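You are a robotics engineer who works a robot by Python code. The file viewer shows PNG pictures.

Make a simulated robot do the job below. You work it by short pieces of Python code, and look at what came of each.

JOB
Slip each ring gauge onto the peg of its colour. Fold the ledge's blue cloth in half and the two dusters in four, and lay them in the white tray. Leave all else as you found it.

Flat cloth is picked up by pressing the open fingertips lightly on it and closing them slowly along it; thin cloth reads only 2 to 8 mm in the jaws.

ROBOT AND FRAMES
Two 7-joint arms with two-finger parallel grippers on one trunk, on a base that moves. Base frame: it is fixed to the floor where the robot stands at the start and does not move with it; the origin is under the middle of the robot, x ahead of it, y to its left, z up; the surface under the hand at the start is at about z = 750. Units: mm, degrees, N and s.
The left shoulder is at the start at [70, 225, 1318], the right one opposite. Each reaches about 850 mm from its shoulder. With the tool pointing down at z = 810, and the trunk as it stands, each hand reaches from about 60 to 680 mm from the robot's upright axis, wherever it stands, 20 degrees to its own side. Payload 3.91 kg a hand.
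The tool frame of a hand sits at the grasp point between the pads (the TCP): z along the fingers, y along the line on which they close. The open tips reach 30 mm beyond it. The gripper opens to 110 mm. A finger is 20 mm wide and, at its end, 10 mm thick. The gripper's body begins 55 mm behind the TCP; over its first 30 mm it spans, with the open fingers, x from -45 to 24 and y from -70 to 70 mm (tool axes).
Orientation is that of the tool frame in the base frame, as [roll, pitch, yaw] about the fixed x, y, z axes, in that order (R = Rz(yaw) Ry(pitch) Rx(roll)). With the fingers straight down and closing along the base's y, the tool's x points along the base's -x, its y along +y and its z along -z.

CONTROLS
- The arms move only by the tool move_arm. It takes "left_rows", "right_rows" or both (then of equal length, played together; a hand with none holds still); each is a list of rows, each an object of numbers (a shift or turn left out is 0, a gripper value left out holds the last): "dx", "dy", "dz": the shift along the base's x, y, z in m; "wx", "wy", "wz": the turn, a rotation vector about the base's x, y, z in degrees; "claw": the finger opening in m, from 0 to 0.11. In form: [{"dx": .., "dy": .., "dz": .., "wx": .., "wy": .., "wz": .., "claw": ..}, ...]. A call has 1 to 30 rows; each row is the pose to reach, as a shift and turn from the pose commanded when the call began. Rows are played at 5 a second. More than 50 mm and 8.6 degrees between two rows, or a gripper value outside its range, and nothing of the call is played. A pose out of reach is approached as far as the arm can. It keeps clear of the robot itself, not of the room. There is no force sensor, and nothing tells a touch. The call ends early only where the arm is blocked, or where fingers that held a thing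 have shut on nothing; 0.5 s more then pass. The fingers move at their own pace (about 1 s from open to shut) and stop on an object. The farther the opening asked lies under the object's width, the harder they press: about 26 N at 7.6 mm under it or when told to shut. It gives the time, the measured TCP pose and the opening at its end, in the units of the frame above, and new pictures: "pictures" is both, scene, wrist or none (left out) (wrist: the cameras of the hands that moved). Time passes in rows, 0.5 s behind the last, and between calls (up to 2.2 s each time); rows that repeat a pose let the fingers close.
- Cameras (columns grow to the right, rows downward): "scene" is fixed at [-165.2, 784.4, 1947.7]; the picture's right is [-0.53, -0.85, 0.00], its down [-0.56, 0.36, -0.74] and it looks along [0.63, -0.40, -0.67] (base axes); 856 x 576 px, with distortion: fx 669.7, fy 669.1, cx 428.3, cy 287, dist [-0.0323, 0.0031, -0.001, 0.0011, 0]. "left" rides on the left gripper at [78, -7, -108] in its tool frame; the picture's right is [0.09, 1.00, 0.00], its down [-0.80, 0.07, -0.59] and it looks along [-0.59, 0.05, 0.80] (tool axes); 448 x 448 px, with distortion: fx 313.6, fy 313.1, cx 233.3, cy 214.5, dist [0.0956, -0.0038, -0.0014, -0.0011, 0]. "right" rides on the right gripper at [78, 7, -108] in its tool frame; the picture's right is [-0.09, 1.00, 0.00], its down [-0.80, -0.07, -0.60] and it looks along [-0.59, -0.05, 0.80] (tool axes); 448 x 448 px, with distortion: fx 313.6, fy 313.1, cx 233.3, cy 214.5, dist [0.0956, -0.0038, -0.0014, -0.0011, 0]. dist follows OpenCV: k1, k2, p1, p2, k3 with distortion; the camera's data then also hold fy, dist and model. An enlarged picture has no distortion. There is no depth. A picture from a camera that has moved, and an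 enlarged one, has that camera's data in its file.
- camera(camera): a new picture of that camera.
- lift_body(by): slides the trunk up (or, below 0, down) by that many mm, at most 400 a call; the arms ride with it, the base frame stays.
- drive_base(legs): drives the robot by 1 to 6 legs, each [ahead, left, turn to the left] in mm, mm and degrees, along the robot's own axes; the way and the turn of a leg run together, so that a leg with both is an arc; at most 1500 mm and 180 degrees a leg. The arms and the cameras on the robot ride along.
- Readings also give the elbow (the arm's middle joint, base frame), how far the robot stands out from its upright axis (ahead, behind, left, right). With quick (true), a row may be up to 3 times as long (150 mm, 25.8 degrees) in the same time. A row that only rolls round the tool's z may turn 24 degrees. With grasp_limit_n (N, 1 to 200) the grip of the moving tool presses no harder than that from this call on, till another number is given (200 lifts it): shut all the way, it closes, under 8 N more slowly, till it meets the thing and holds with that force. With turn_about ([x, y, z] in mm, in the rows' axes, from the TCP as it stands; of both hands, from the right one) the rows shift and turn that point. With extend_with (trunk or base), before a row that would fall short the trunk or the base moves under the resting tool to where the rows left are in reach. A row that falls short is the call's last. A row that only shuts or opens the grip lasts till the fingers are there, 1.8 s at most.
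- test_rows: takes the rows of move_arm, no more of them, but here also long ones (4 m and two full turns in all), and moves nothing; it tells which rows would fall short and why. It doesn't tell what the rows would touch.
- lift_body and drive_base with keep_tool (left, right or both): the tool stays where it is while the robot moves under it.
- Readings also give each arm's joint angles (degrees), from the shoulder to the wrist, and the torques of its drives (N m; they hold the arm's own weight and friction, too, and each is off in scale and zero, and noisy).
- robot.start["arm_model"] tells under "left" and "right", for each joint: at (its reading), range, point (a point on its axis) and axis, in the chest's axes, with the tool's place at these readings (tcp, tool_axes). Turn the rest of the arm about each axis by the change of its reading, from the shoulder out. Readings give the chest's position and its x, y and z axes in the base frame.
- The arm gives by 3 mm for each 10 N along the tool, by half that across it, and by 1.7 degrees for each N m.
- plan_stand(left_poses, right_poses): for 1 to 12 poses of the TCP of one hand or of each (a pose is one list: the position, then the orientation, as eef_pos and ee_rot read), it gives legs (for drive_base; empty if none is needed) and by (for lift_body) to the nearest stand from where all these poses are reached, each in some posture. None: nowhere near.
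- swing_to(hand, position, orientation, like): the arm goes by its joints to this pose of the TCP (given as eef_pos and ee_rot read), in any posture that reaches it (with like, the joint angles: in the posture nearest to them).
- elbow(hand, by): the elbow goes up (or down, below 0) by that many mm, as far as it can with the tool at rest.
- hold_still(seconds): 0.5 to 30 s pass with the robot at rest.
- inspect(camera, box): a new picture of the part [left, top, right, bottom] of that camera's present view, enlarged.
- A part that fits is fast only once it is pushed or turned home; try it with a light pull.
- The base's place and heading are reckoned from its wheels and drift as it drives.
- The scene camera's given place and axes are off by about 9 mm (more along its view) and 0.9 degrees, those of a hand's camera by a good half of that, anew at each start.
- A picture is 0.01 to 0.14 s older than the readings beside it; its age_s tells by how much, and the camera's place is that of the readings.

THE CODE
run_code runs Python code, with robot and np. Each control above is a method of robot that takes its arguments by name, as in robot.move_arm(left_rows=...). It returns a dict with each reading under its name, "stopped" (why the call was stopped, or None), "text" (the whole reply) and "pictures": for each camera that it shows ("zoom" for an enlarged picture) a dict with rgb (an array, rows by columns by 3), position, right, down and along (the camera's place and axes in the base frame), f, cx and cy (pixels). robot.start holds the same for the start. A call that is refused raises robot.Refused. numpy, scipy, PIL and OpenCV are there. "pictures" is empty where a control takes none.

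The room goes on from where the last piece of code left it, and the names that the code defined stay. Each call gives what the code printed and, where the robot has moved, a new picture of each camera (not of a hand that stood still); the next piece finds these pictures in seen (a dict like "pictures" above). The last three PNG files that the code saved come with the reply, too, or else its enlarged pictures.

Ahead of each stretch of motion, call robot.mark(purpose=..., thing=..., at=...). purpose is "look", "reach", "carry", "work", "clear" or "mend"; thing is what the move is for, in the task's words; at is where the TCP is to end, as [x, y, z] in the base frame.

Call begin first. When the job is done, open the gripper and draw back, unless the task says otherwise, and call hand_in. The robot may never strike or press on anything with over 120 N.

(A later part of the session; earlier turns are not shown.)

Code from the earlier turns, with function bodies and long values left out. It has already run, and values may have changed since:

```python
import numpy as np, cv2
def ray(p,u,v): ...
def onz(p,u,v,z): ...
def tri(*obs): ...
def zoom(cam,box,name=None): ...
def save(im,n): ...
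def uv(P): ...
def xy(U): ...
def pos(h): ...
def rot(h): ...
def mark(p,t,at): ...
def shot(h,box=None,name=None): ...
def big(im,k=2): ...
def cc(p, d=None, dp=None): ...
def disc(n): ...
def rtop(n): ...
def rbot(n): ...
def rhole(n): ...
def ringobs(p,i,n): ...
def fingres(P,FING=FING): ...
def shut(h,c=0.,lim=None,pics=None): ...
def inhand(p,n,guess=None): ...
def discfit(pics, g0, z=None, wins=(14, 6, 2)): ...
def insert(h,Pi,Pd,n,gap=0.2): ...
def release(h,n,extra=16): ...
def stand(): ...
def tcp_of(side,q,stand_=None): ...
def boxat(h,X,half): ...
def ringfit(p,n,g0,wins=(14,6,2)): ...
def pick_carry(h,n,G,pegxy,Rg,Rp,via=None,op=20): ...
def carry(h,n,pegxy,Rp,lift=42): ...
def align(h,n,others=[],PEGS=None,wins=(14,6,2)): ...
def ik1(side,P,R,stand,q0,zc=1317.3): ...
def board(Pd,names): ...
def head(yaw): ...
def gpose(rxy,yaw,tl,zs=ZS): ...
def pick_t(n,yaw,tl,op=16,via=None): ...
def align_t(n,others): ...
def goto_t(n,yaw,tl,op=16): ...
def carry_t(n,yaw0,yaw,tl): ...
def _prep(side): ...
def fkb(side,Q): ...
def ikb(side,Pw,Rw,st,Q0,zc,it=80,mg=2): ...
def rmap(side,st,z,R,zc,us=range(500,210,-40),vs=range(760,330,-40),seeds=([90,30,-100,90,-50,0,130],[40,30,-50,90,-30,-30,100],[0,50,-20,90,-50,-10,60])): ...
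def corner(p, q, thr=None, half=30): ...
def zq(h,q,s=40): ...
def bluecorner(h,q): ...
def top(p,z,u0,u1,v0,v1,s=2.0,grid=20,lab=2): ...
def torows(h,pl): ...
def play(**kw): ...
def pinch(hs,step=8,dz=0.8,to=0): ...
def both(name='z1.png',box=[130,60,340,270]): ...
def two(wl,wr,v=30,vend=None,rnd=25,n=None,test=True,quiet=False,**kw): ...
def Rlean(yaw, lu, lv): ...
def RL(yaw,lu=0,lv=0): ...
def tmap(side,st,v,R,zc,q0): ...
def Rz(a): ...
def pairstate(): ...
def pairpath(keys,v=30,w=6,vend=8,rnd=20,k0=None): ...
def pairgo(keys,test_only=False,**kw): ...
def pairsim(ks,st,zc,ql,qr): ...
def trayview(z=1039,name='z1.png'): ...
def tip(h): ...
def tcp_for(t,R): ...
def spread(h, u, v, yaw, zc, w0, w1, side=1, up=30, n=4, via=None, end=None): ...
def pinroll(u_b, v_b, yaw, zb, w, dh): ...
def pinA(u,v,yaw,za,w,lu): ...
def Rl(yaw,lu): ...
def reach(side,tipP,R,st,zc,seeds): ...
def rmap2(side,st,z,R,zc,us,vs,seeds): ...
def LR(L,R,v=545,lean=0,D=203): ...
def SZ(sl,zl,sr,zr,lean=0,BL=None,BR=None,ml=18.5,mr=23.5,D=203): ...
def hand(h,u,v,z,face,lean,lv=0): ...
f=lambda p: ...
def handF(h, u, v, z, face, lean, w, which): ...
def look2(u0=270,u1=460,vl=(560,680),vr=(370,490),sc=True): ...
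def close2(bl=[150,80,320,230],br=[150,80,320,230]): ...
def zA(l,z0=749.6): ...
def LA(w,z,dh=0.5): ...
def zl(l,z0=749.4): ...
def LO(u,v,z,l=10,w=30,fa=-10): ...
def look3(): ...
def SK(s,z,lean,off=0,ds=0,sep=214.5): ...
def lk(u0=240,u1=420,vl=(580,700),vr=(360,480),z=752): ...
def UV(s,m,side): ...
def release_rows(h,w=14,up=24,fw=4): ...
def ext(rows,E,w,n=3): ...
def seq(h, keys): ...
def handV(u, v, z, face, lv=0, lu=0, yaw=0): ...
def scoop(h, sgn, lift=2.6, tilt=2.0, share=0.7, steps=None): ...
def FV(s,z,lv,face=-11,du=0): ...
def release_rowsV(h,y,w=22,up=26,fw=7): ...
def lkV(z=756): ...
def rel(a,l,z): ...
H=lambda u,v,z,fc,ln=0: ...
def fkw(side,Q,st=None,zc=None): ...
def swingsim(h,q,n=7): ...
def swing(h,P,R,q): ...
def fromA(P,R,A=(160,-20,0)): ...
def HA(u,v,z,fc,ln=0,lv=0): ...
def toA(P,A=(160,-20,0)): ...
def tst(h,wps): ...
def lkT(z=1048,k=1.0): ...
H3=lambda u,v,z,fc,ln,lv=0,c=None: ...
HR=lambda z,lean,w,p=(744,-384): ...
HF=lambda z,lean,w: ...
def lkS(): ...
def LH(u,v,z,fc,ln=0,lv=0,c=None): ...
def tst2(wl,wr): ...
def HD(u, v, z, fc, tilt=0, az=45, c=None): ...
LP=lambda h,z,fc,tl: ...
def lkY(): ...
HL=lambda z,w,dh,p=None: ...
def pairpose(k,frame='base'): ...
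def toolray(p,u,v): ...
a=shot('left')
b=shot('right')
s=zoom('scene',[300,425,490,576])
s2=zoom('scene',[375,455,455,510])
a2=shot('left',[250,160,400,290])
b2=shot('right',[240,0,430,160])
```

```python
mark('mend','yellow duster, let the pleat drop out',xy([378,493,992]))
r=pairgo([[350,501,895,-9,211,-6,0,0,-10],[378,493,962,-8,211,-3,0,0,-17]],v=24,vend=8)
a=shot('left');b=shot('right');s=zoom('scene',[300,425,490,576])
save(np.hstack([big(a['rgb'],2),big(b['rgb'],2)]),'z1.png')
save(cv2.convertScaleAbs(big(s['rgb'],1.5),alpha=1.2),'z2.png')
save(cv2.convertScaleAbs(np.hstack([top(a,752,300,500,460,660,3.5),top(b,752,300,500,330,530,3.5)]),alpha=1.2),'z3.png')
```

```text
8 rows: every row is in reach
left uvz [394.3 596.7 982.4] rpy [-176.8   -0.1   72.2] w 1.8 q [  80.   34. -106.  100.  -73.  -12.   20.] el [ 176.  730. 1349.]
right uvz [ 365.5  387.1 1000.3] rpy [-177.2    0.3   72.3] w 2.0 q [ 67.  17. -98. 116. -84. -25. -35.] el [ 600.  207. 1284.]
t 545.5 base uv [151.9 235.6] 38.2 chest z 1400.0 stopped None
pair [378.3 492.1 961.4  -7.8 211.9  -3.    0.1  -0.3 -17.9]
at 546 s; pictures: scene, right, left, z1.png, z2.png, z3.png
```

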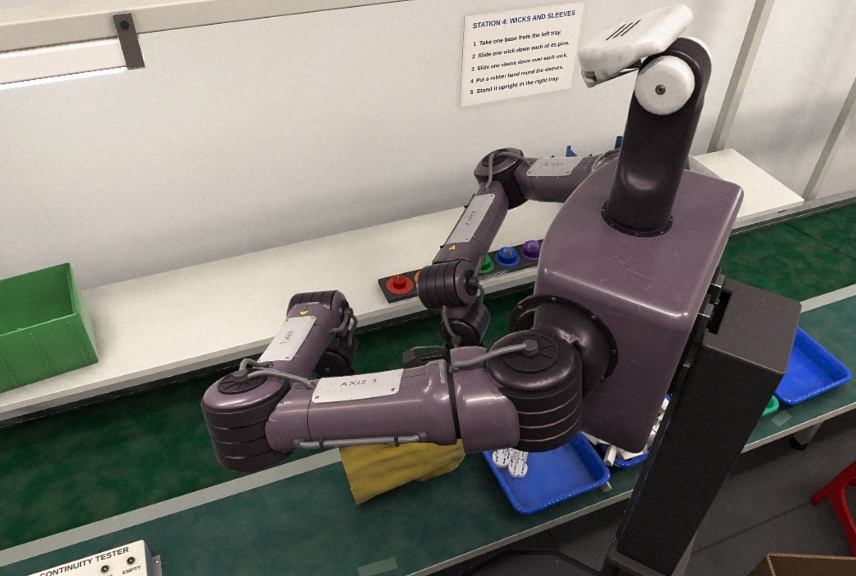

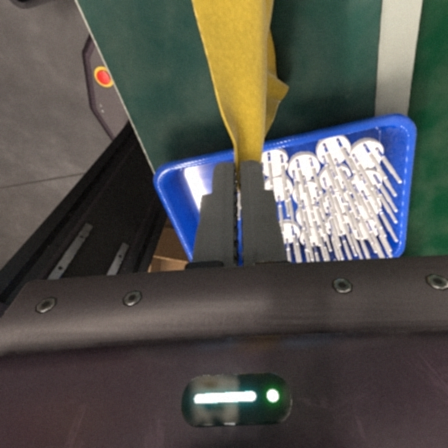

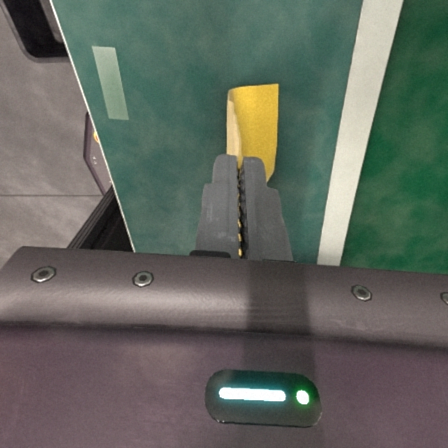

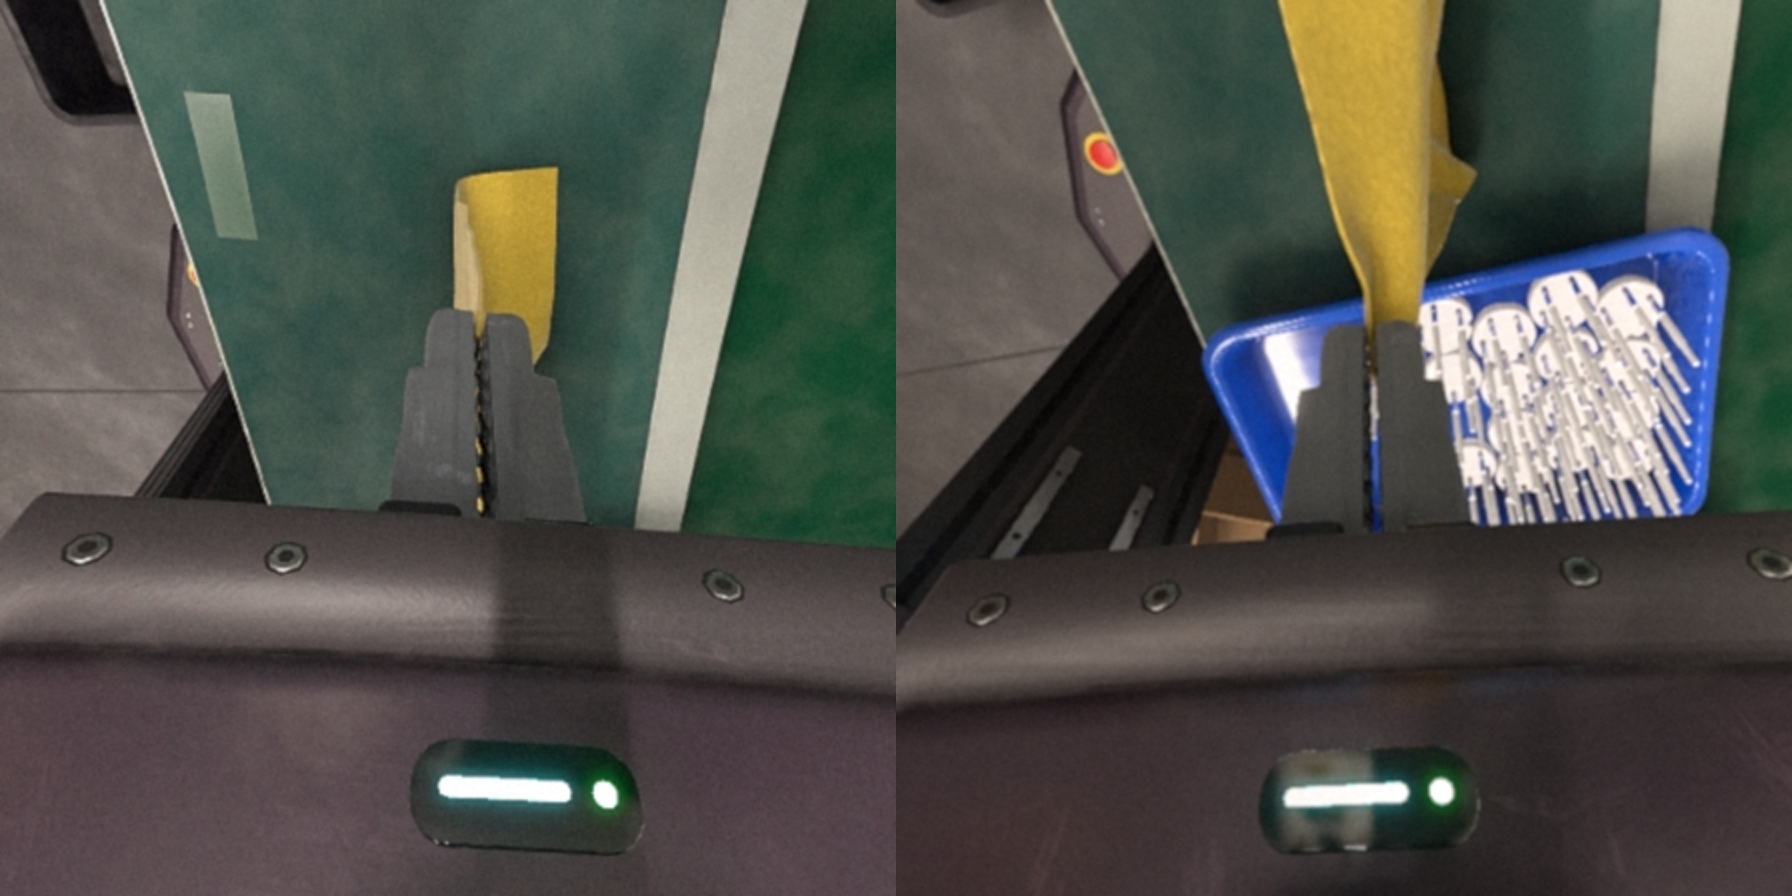

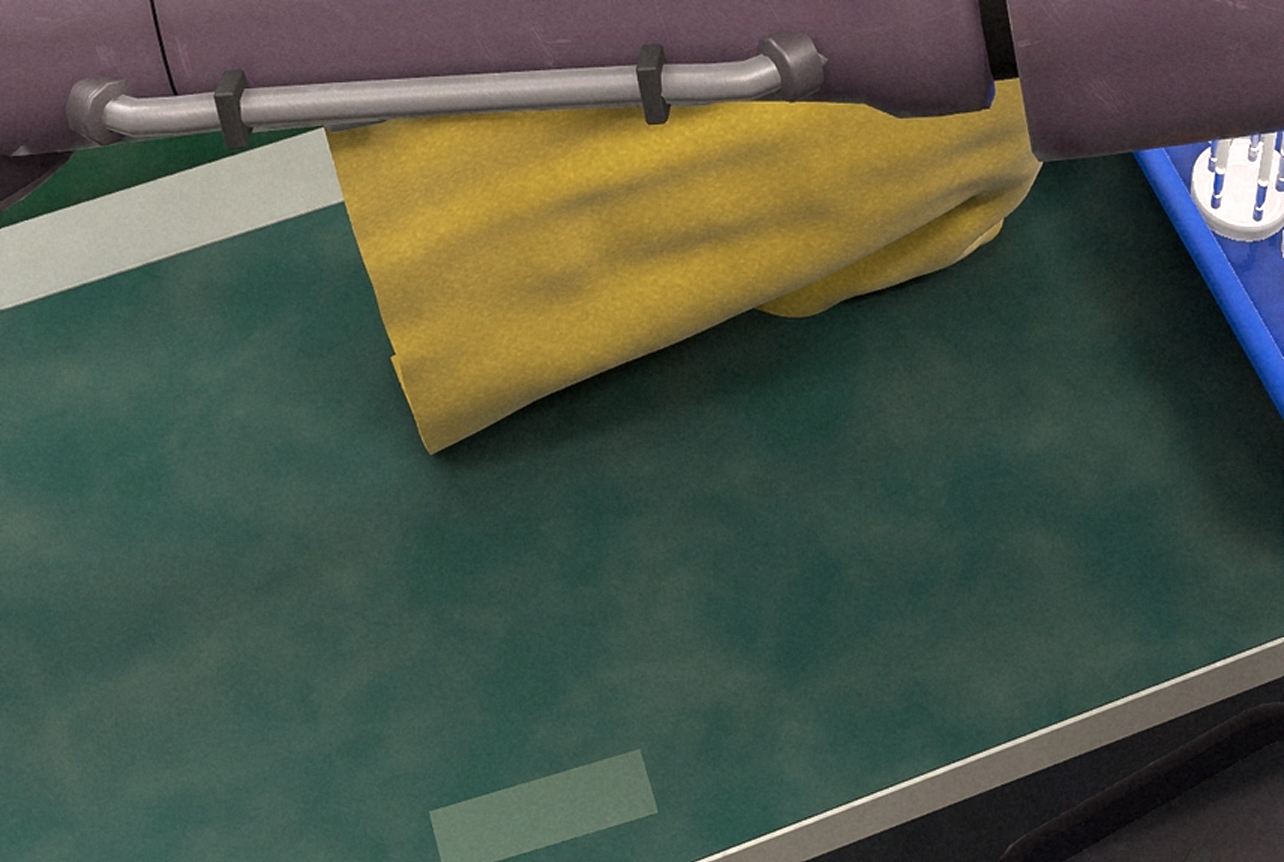

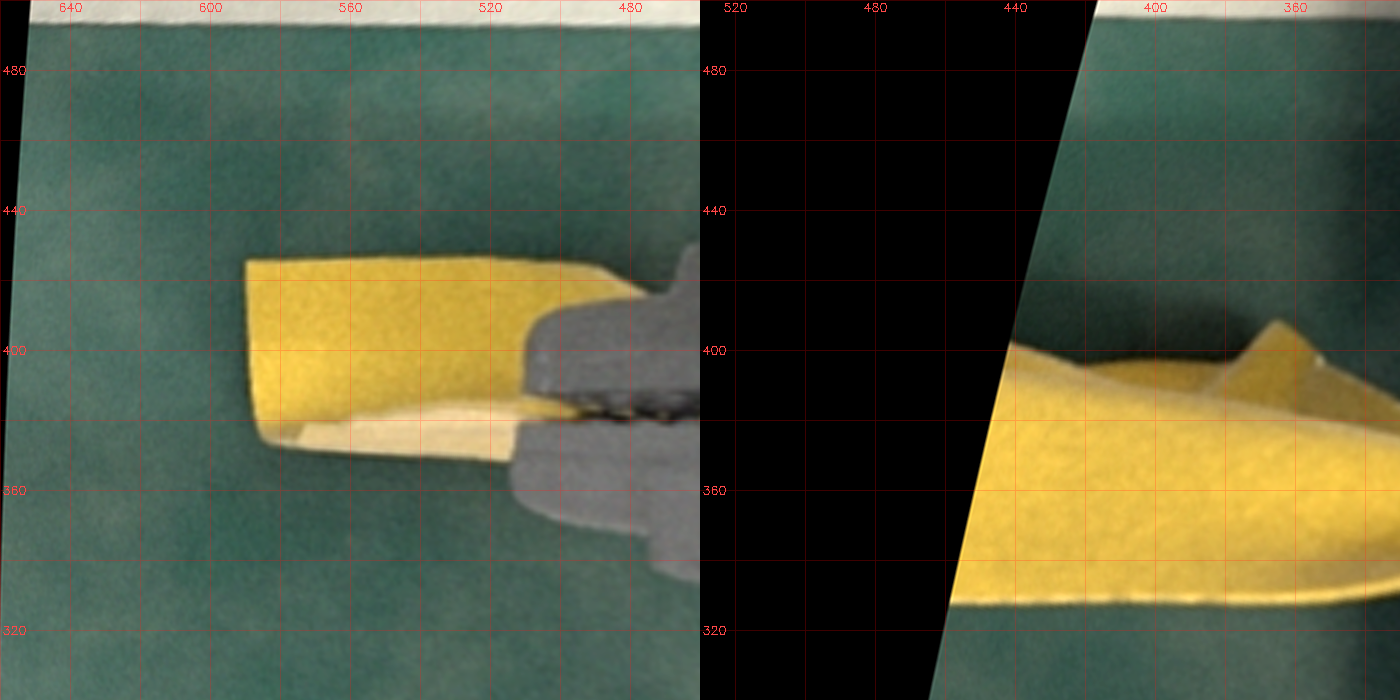

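```python
s2=zoom('scene',[390,435,470,495]);save(cv2.convertScaleAbs(big(s2['rgb'],1.5),alpha=1.7),'z1.png')
b2=shot('right',[190,0,330,170]);a2=shot('left',[190,60,320,200])
save(np.hstack([cv2.convertScaleAbs(big(a2['rgb'],2),alpha=1.1),cv2.convertScaleAbs(big(b2['rgb'],2),alpha=1.5)]),'z2.png')
b3=shot('right',[200,130,290,220]);save(cv2.convertScaleAbs(big(b3['rgb'],2),alpha=2.0),'z3.png')
```

```text
at 546 s; pictures: z1.png, z2.png, z3.png
```

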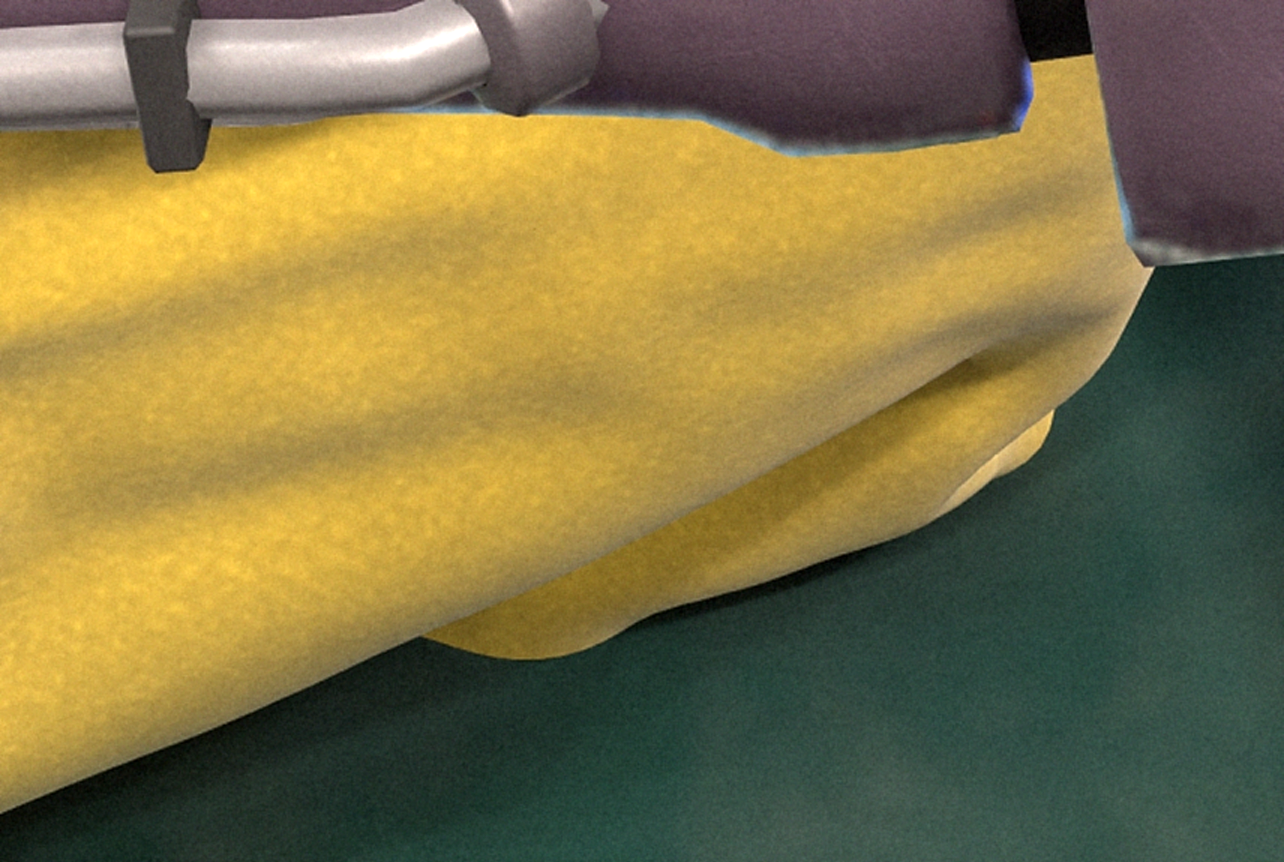

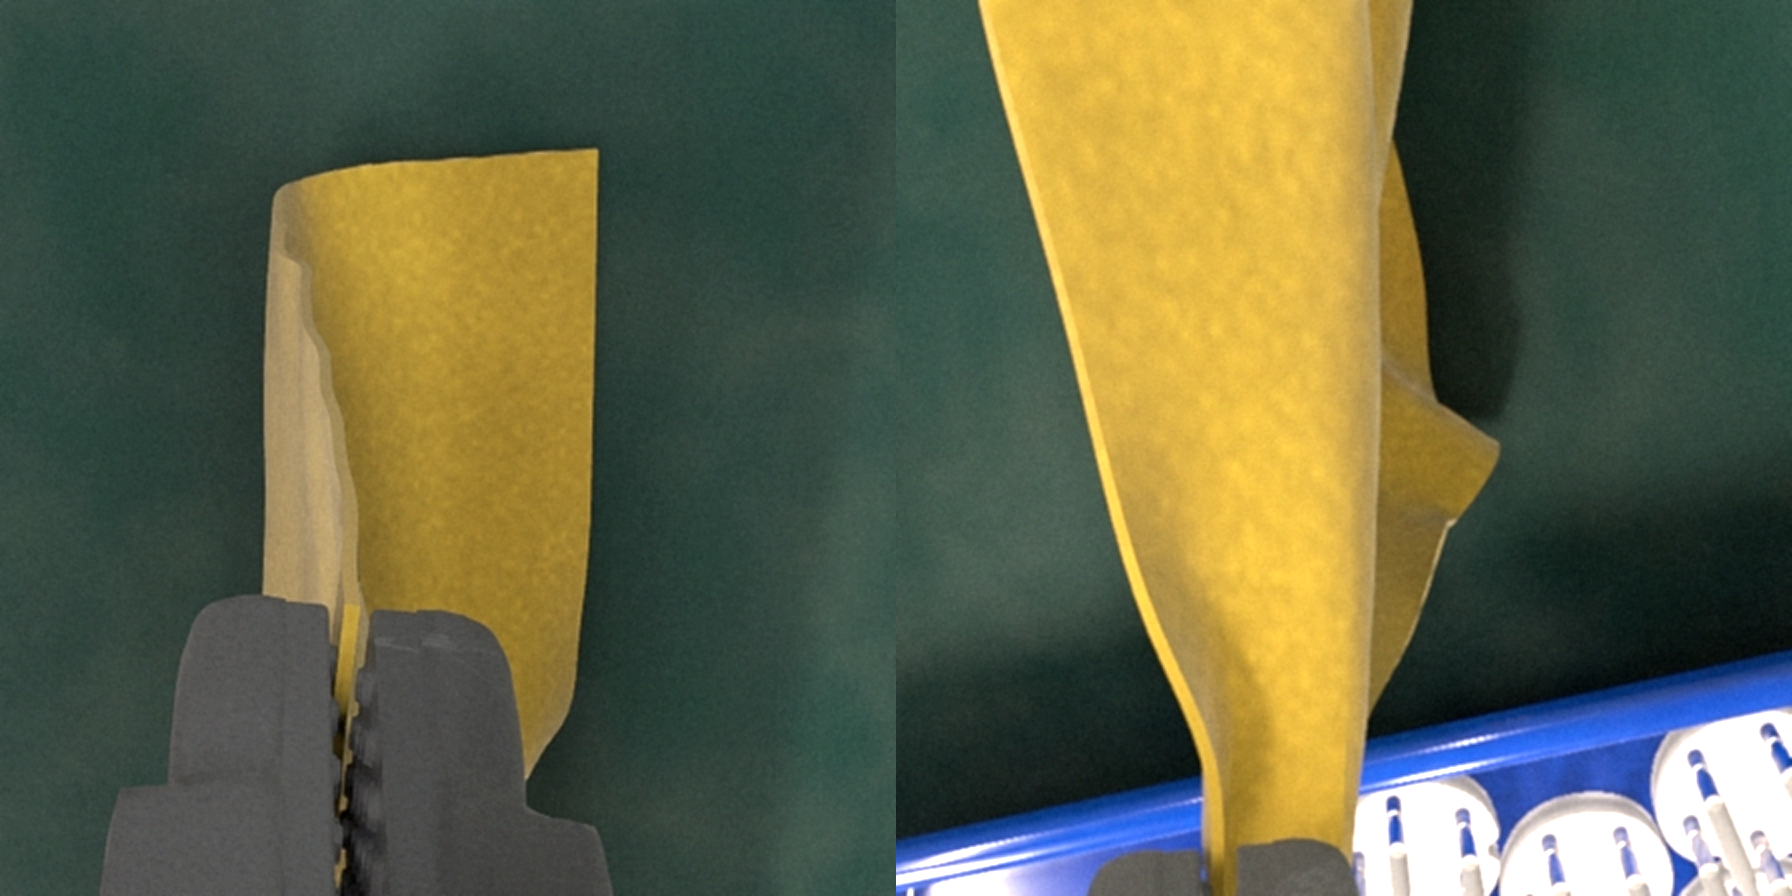

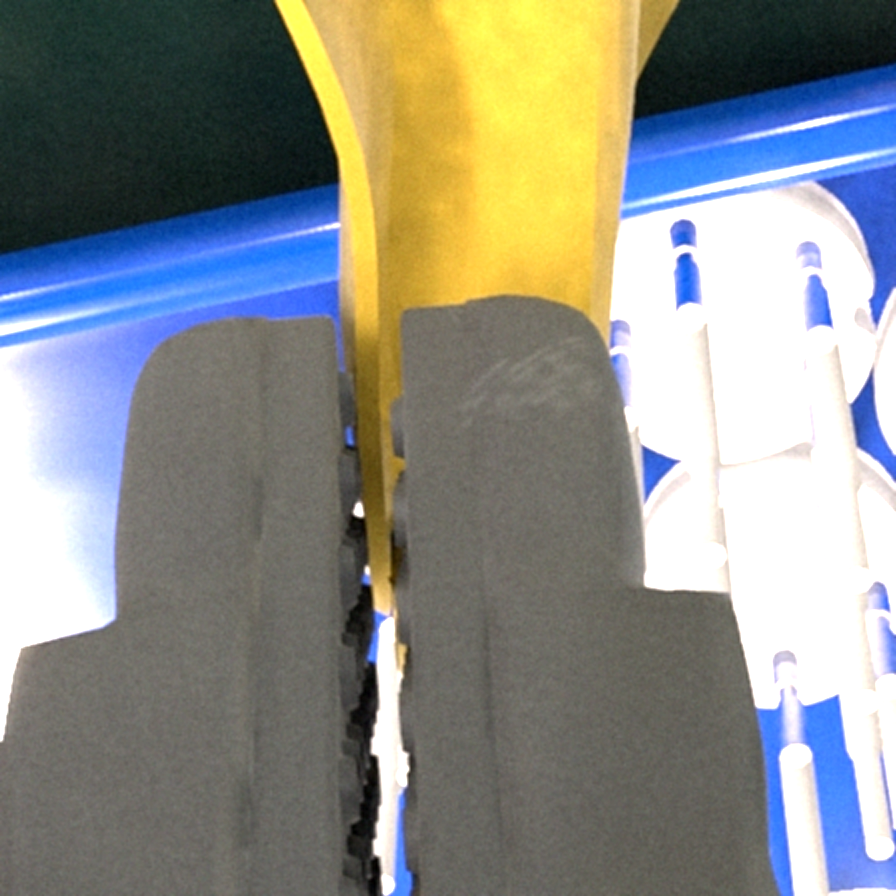

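```python
mark('mend','yellow duster, hang it straight',xy([430,500,1050]))
r=pairgo([[395,495,1005,-6,212,0,0,0,-13],[440,505,1020,-4,212,3,0,0,-12]],v=22,vend=7)
a=shot('left');b=shot('right');s=zoom('scene',[300,380,490,531])
save(np.hstack([big(a['rgb'],2),big(b['rgb'],2)]),'z1.png')
save(cv2.convertScaleAbs(big(s['rgb'],1.5),alpha=1.2),'z2.png')
b2=shot('right',[170,0,330,170]);a2=shot('left',[170,40,330,200])
save(np.hstack([cv2.convertScaleAbs(cv2.resize(a2['rgb'],(896,896)),alpha=1.1),cv2.convertScaleAbs(cv2.resize(b2['rgb'],(896,896)),alpha=1.4)]),'z3.png')
```

```text
6 rows: every row is in reach
left uvz [ 445.6  611.4 1044.4] rpy [176.9   0.   76.2] w 1.8 q [  88.   34. -105.  100.  -72.   -6.   24.] el [ 182.  733. 1387.]
right uvz [ 430.8  400.3 1056.6] rpy [177.2   0.1  76.4] w 2.0 q [  92.   18. -108.  120.  -76.   -9.  -37.] el [ 621.  218. 1402.]
t 547.4 base uv [151.9 235.6] 38.2 chest z 1400.2 stopped None
pair [ 439.7  505.7 1020.5   -4.1  211.7    3.     0.    -0.1  -12.2]
at 550 s; pictures: scene, right, left, z1.png, z2.png, z3.png
```

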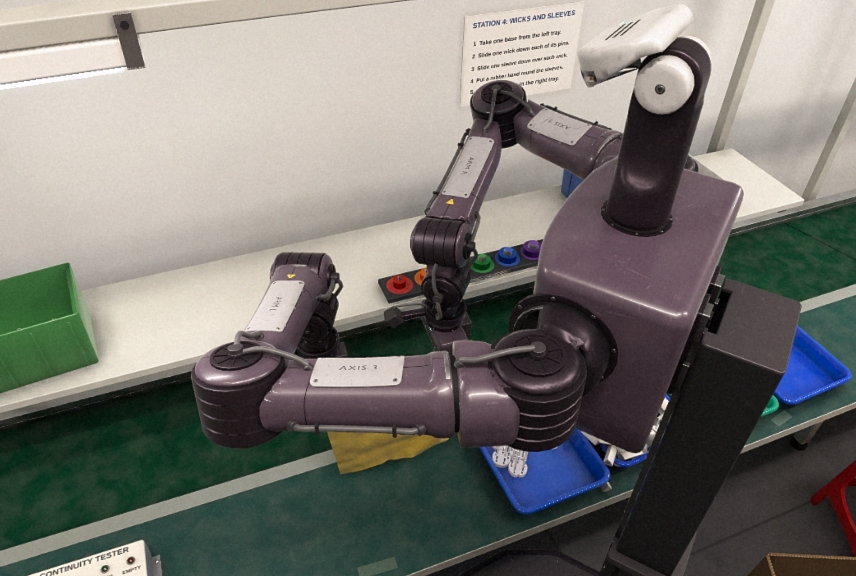

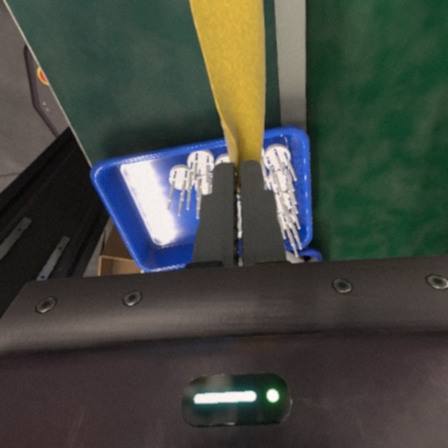

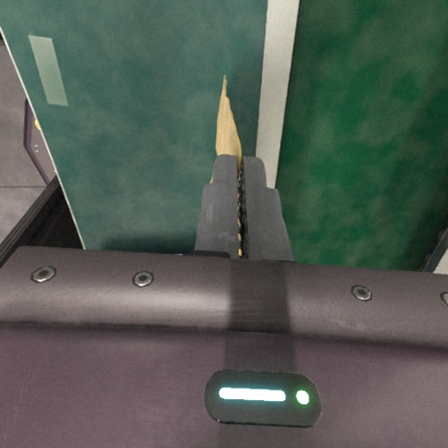

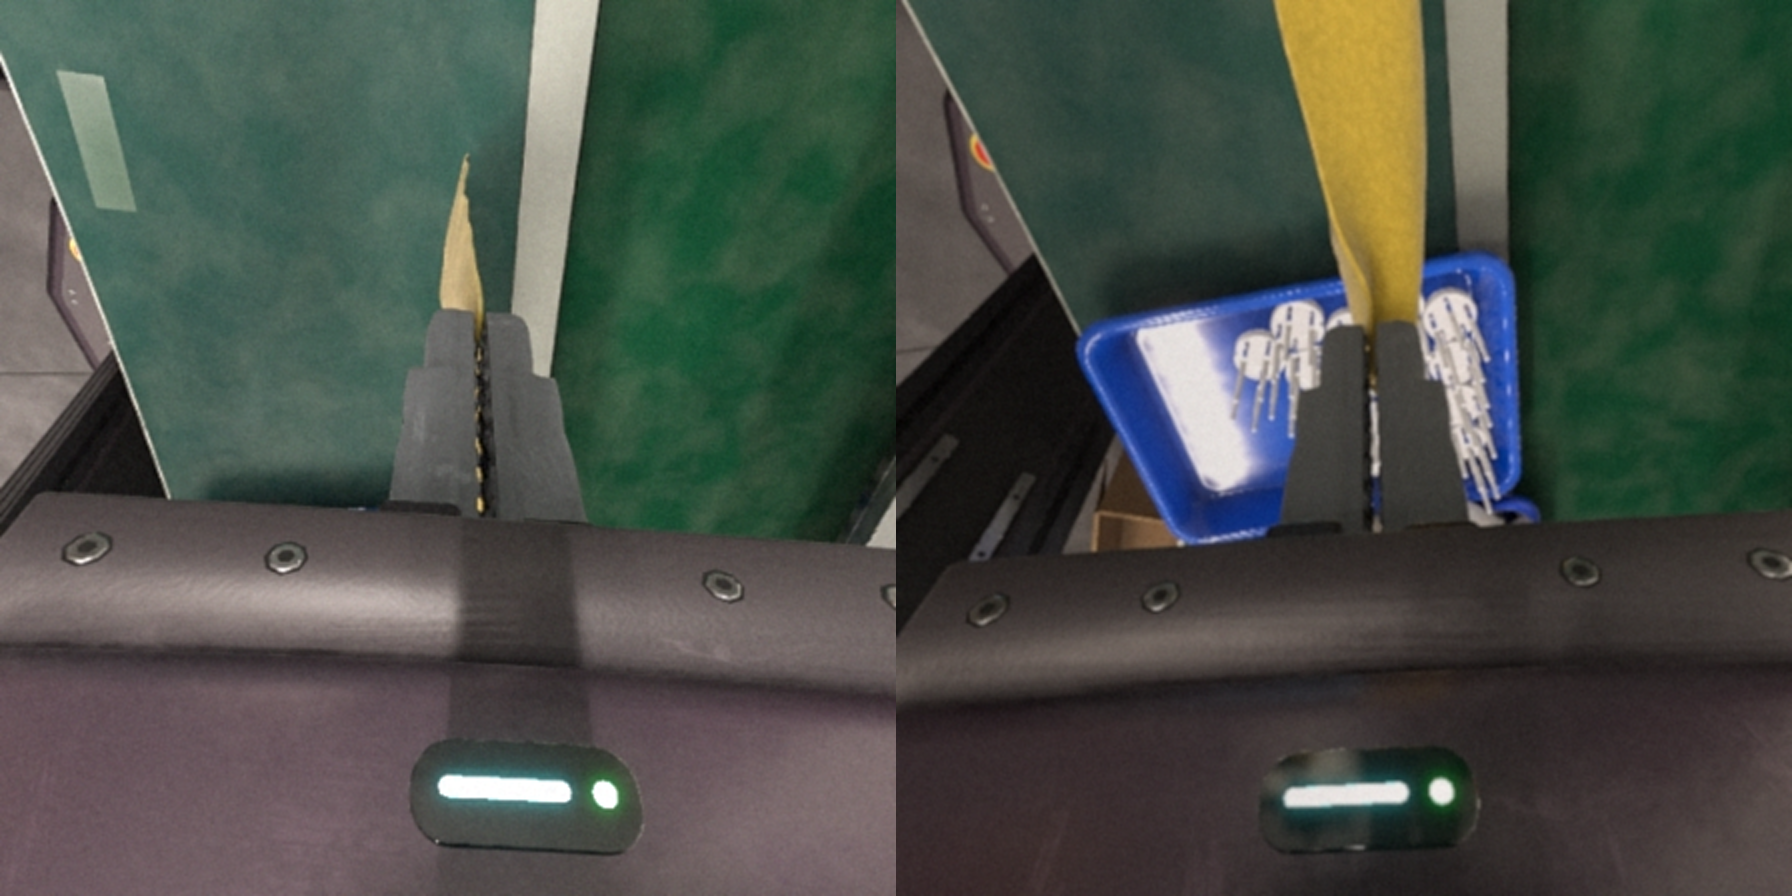

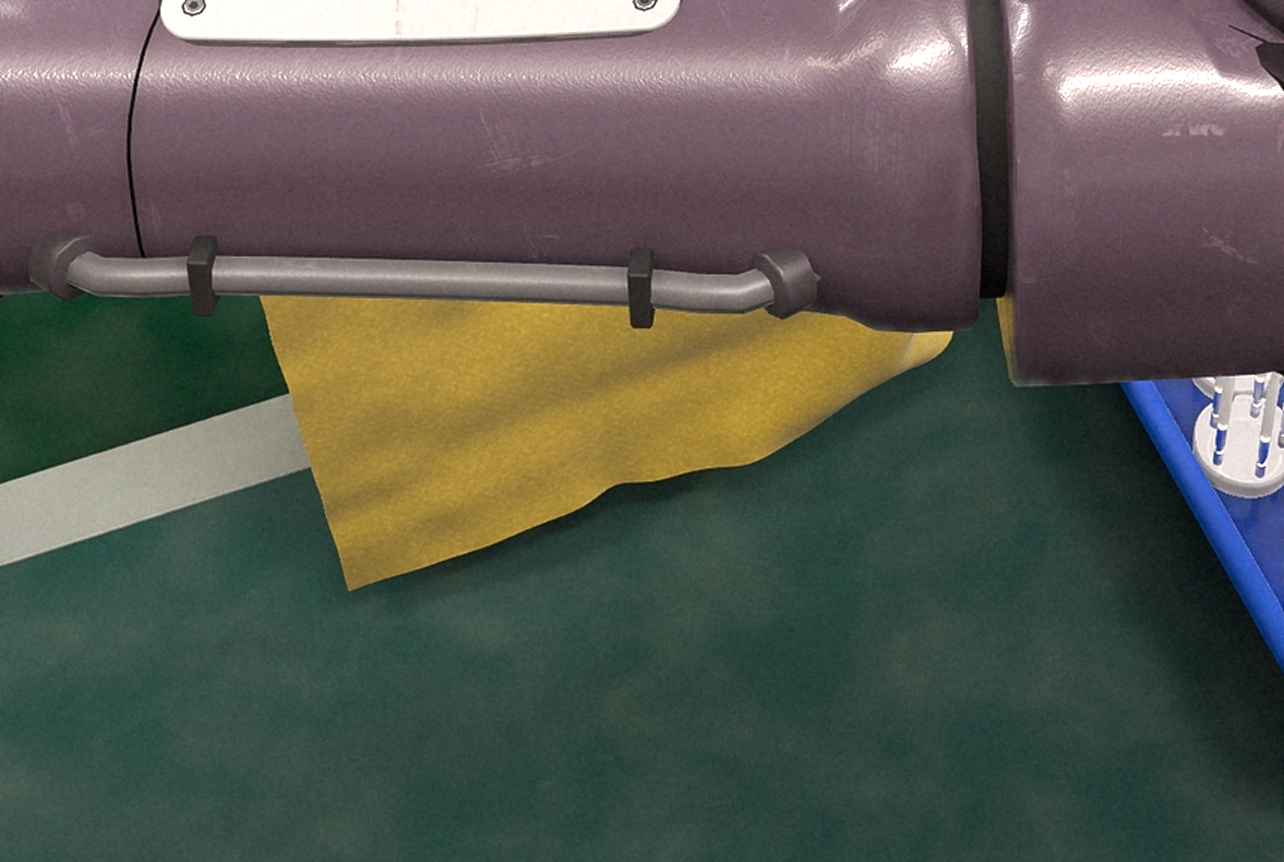

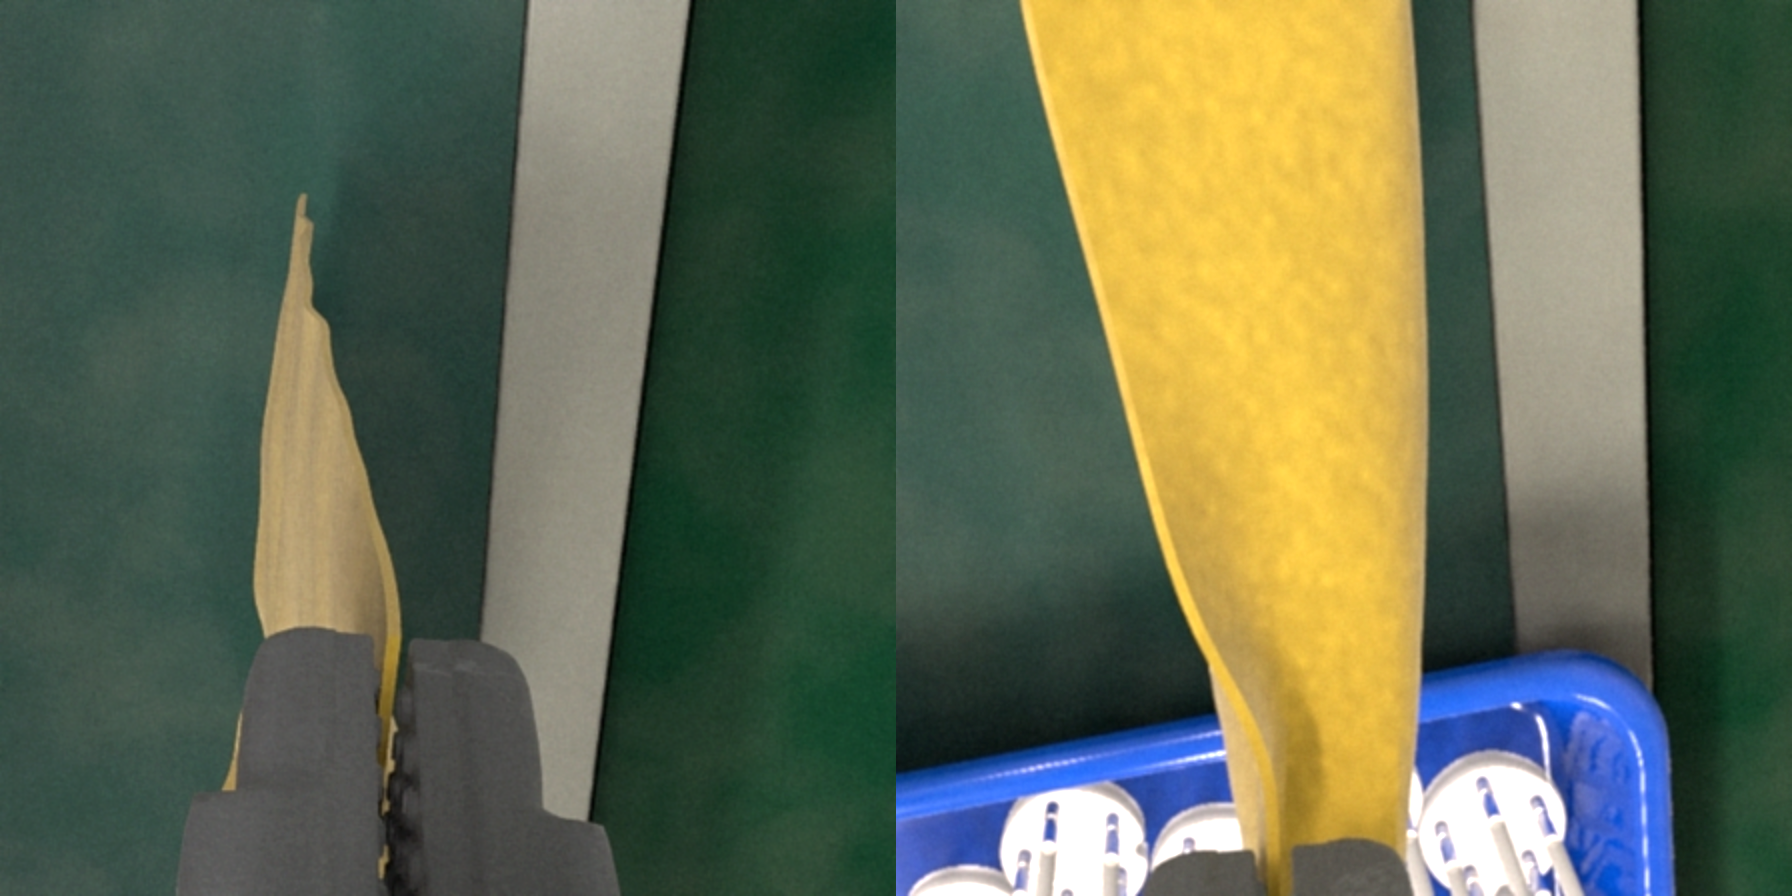

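```python
def onplane(p,u_,v_,du=0):
    o,d=ray(cc(p),u_,v_);A=pos('left')+30*rot('left')[:,2];B=pos('right')+30*rot('right')[:,2];e=(A-B);e[2]=0;e/=np.linalg.norm(e);n=np.array([e[1],-e[0],0])
    return uv(o+d*((A+n*du-o)@n)/(d@n)).round(1)
for q in[(350,590),(262,297),(600,490),(750,465),(850,400),(950,345),(1000,300),(1010,380)]:
    print(q,onplane(s,q[0]/1.5,q[1]/1.5),onplane(s,q[0]/1.5,q[1]/1.5,-10))
print(tip('left'),tip('right'))
s2=zoom('scene',[395,420,465,470]);save(cv2.convertScaleAbs(big(s2['rgb'],1.5),alpha=1.6),'z1.png')
```

```text
(350, 590) [446.5 601.1 745.4] [436.6 602.9 761.6]
(262, 297) [447.7 617.6 926.6] [437.8 619.2 940.3]
(600, 490) [440.  509.1 767.2] [430.2 512.1 783. ]
(750, 465) [436.  453.3 758.2] [426.2 457.  774.1]
(850, 400) [433.3 415.9 782.9] [423.6 420.1 798.5]
(950, 345) [430.7 378.7 801.2] [421.  383.4 816.5]
(1000, 300) [429.4 360.7 821. ] [419.7 365.7 836.1]
(1010, 380) [428.9 354.1 769.2] [419.3 359.2 785. ]
[ 447.3  611.3 1014.4] [ 432.2  400.1 1026.6]
at 550 s; pictures: z1.png
```

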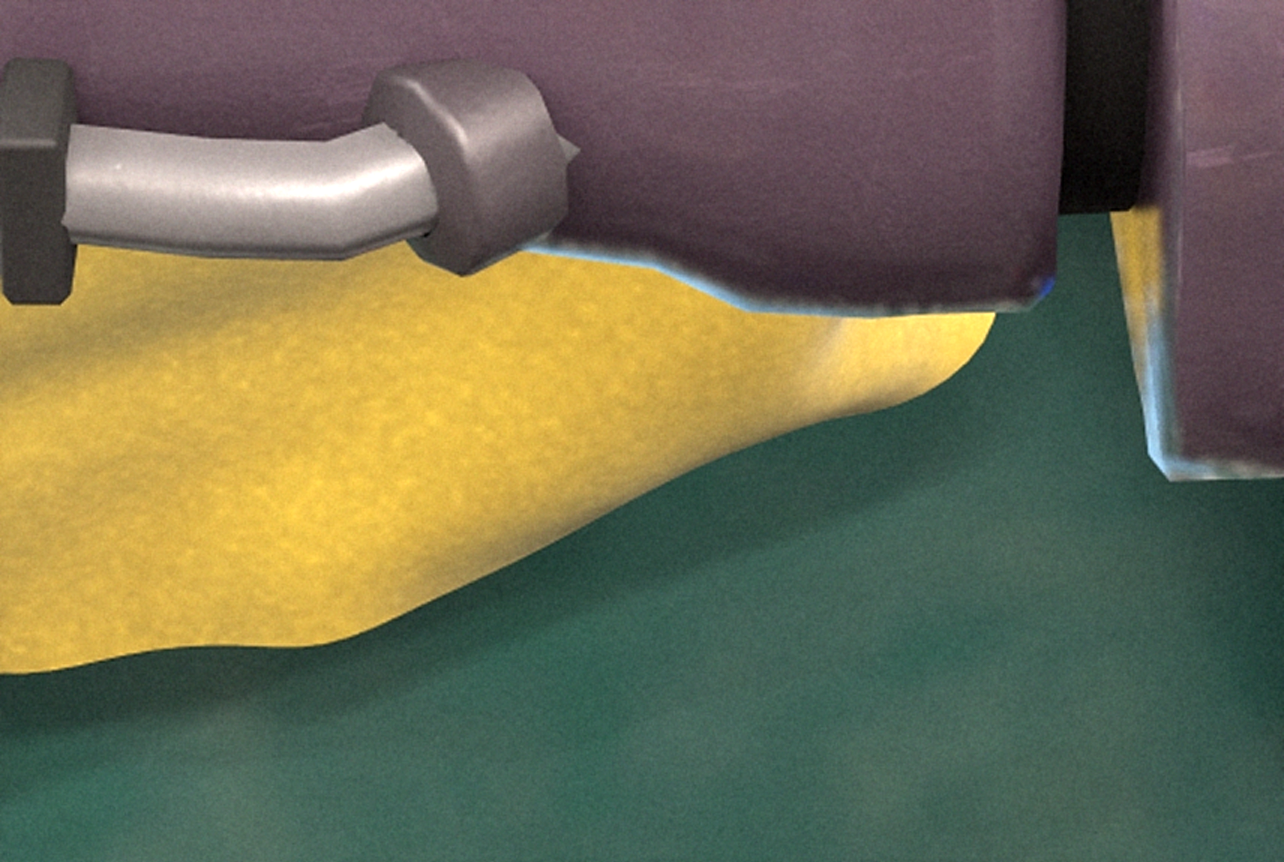

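```python
k=a2['rgb'].shape[0]/896
X,e_=tri((cc(a2),303*k,196*k),(cc(s),350/1.5,590/1.5));print(uv(X),e_)
for ks in[[[478,505,1012,-4,212,3,0,0,-2],[450,507,990,-4,212,3,0,0,0],[400,510,962,-4,212,0,0,0,0],[330,515,895,-4,212,0,0,0,0],[270,520,835,-4,212,0,0,0,0]]]:
    pairgo(ks,test_only=True)
```

```text
[448.9 597.3 743.7] [3.7, 3.7]
13 rows: every row is in reach
at 550 s; pictures: scene
```

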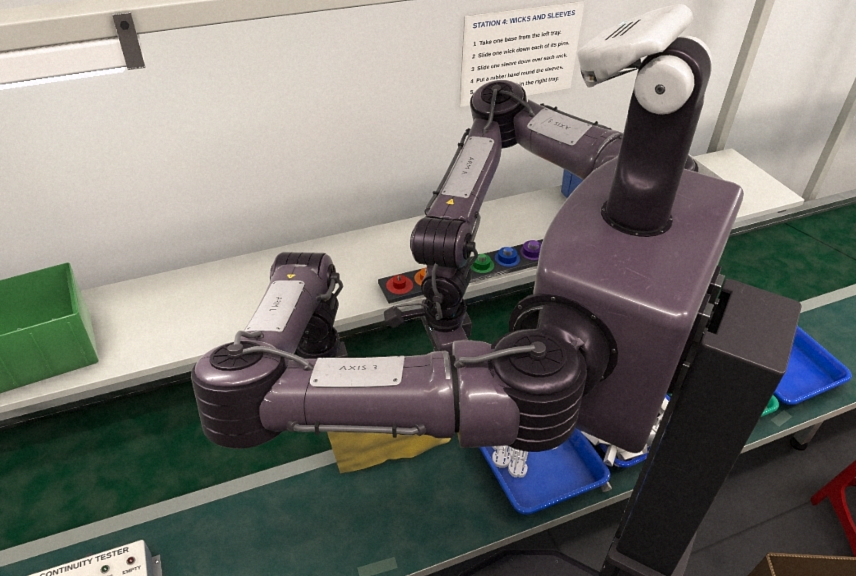

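```python
a2=shot('left',[170,40,330,200]);b2=shot('right',[170,0,330,160]);s=zoom('scene',[320,410,470,500])
save(np.hstack([cv2.convertScaleAbs(big(a2['rgb'],2),alpha=1.3),cv2.convertScaleAbs(big(b2['rgb'],2),alpha=1.4)]),'z1.png')
save(cv2.convertScaleAbs(big(s['rgb'],1.5),alpha=1.6),'z2.png');print(a2['rgb'].shape,s['rgb'].shape)
```

```text
(448, 448, 3) (575, 856, 3)
at 550 s; pictures: z1.png, z2.png
```

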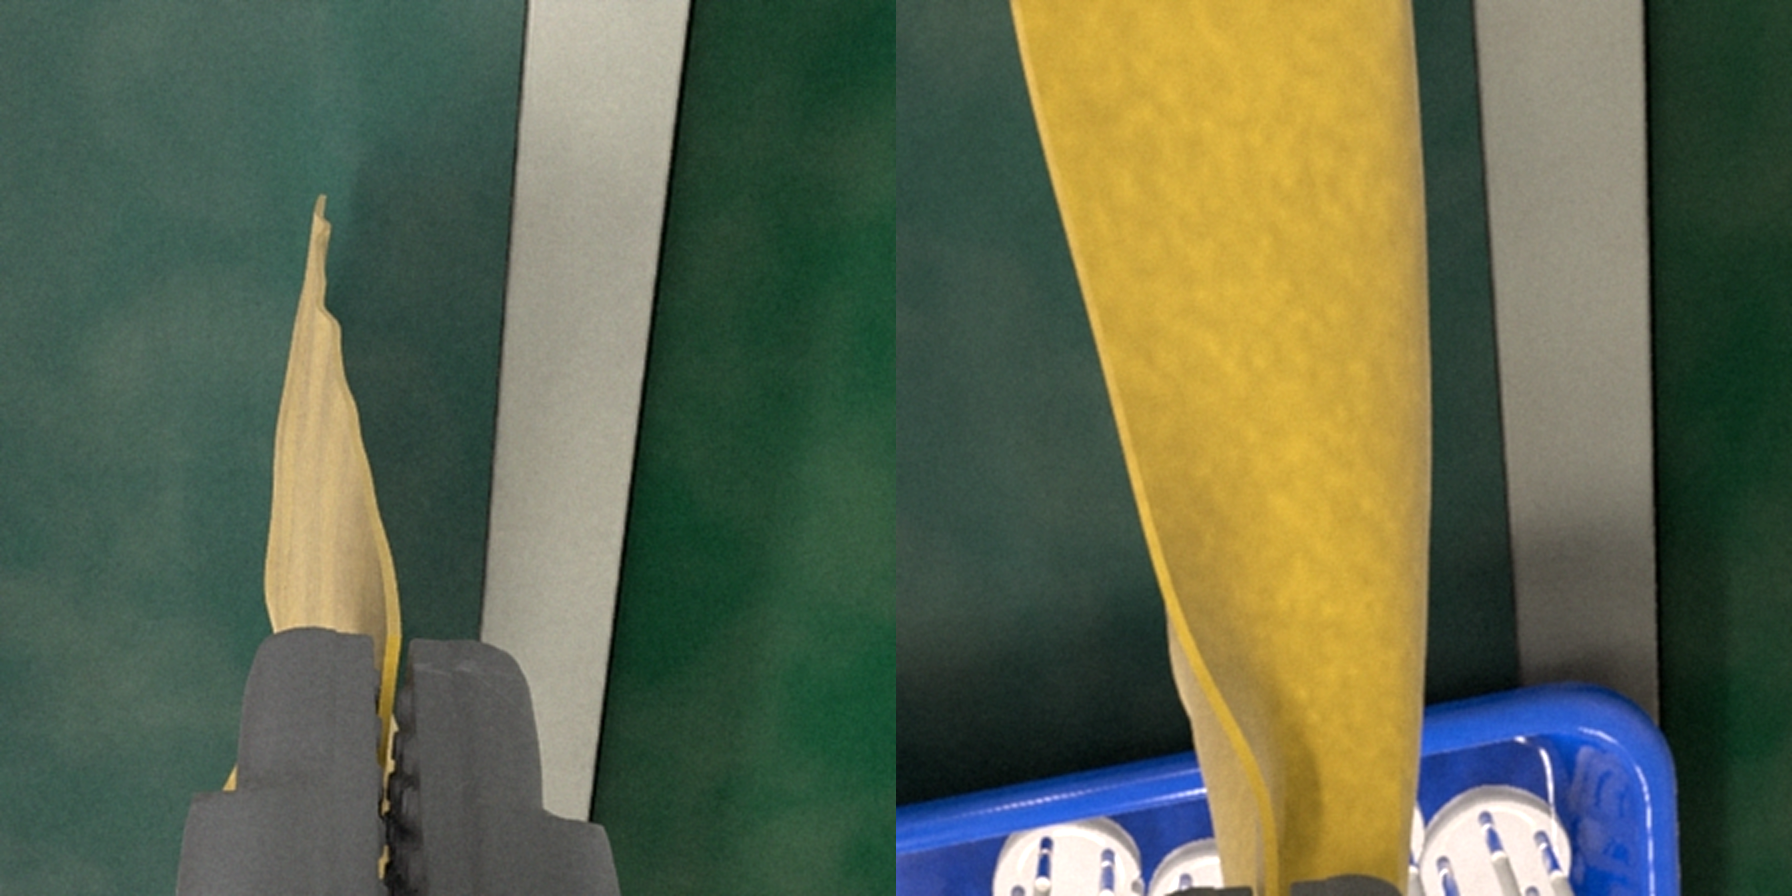

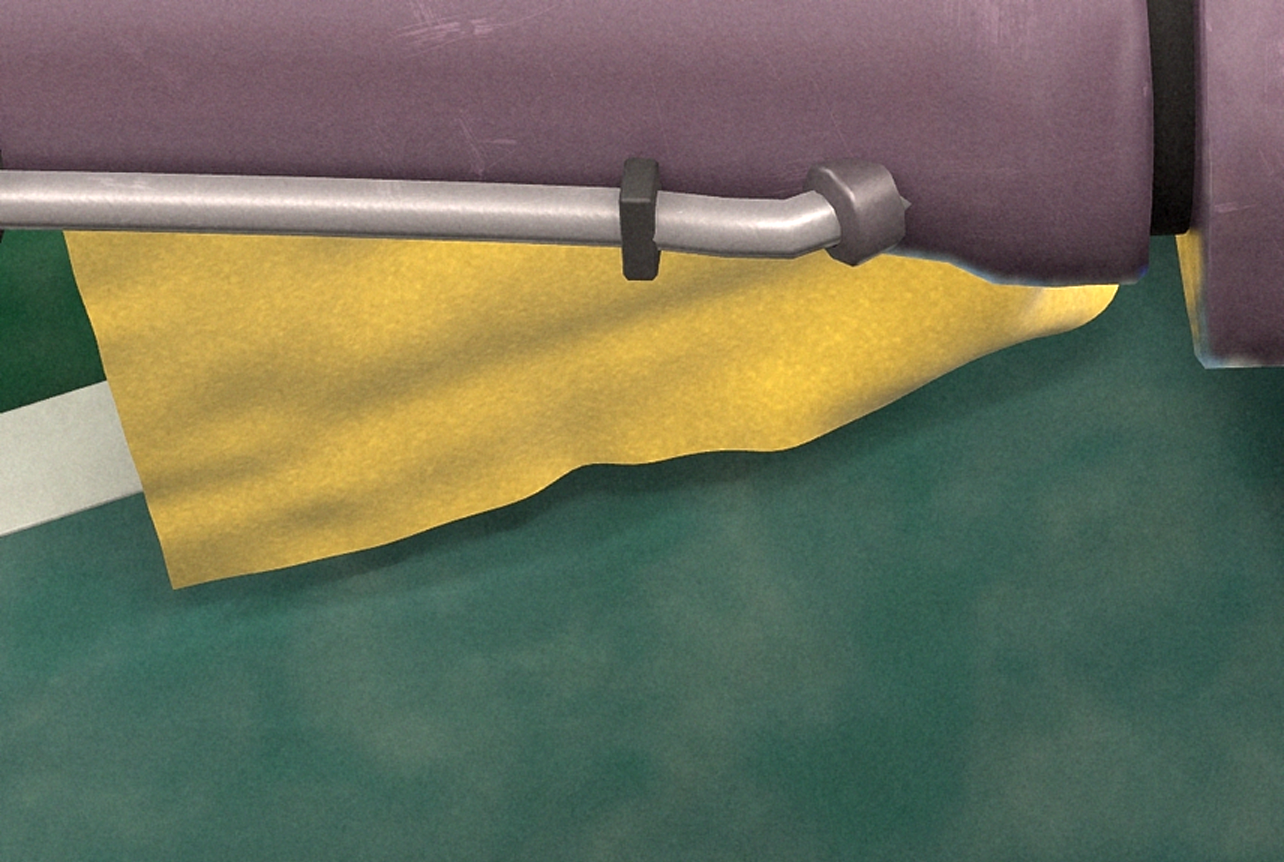

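```python
X,e_=tri((cc(a2),323/2,196/2),(cc(s),174/1.5,589/1.5));print(uv(X),e_)
for q in[(174,589),(66,233),(585,465),(790,448),(950,372),(1110,305)]:
    print(q,onplane(s,q[0]/1.5,q[1]/1.5),onplane(s,q[0]/1.5,q[1]/1.5,-10))
o,d=ray(cc(a2),323/2,196/2)
for z in(752,765,780): print(z,uv(o+d*(z-o[2])/d[2]).round(1),uv(onz(cc(s),174/1.5,589/1.5,z)).round(1))
```

```text
[452.3 602.6 776.3] [1.1, 1.1]
(174, 589) [446.8 604.7 784.4] [436.9 606.4 800. ]
(66, 233) [447.7 617.9 927.4] [437.8 619.4 941. ]
(585, 465) [439.8 506.7 791.5] [430.  509.8 807. ]
(790, 448) [436.3 456.8 776.7] [426.5 460.5 792.4]
(950, 372) [433.4 417.3 791. ] [423.7 421.6 806.5]
(1110, 305) [430.6 377.7 801.6] [420.9 382.4 817. ]
752 [453.7 595.7 752. ] [467.3 601.1 752. ]
765 [453.1 598.8 765. ] [459.1 602.5 765. ]
780 [452.4 602.4 780. ] [449.6 604.2 780. ]
at 550 s; pictures: none, as the robot has not moved
```

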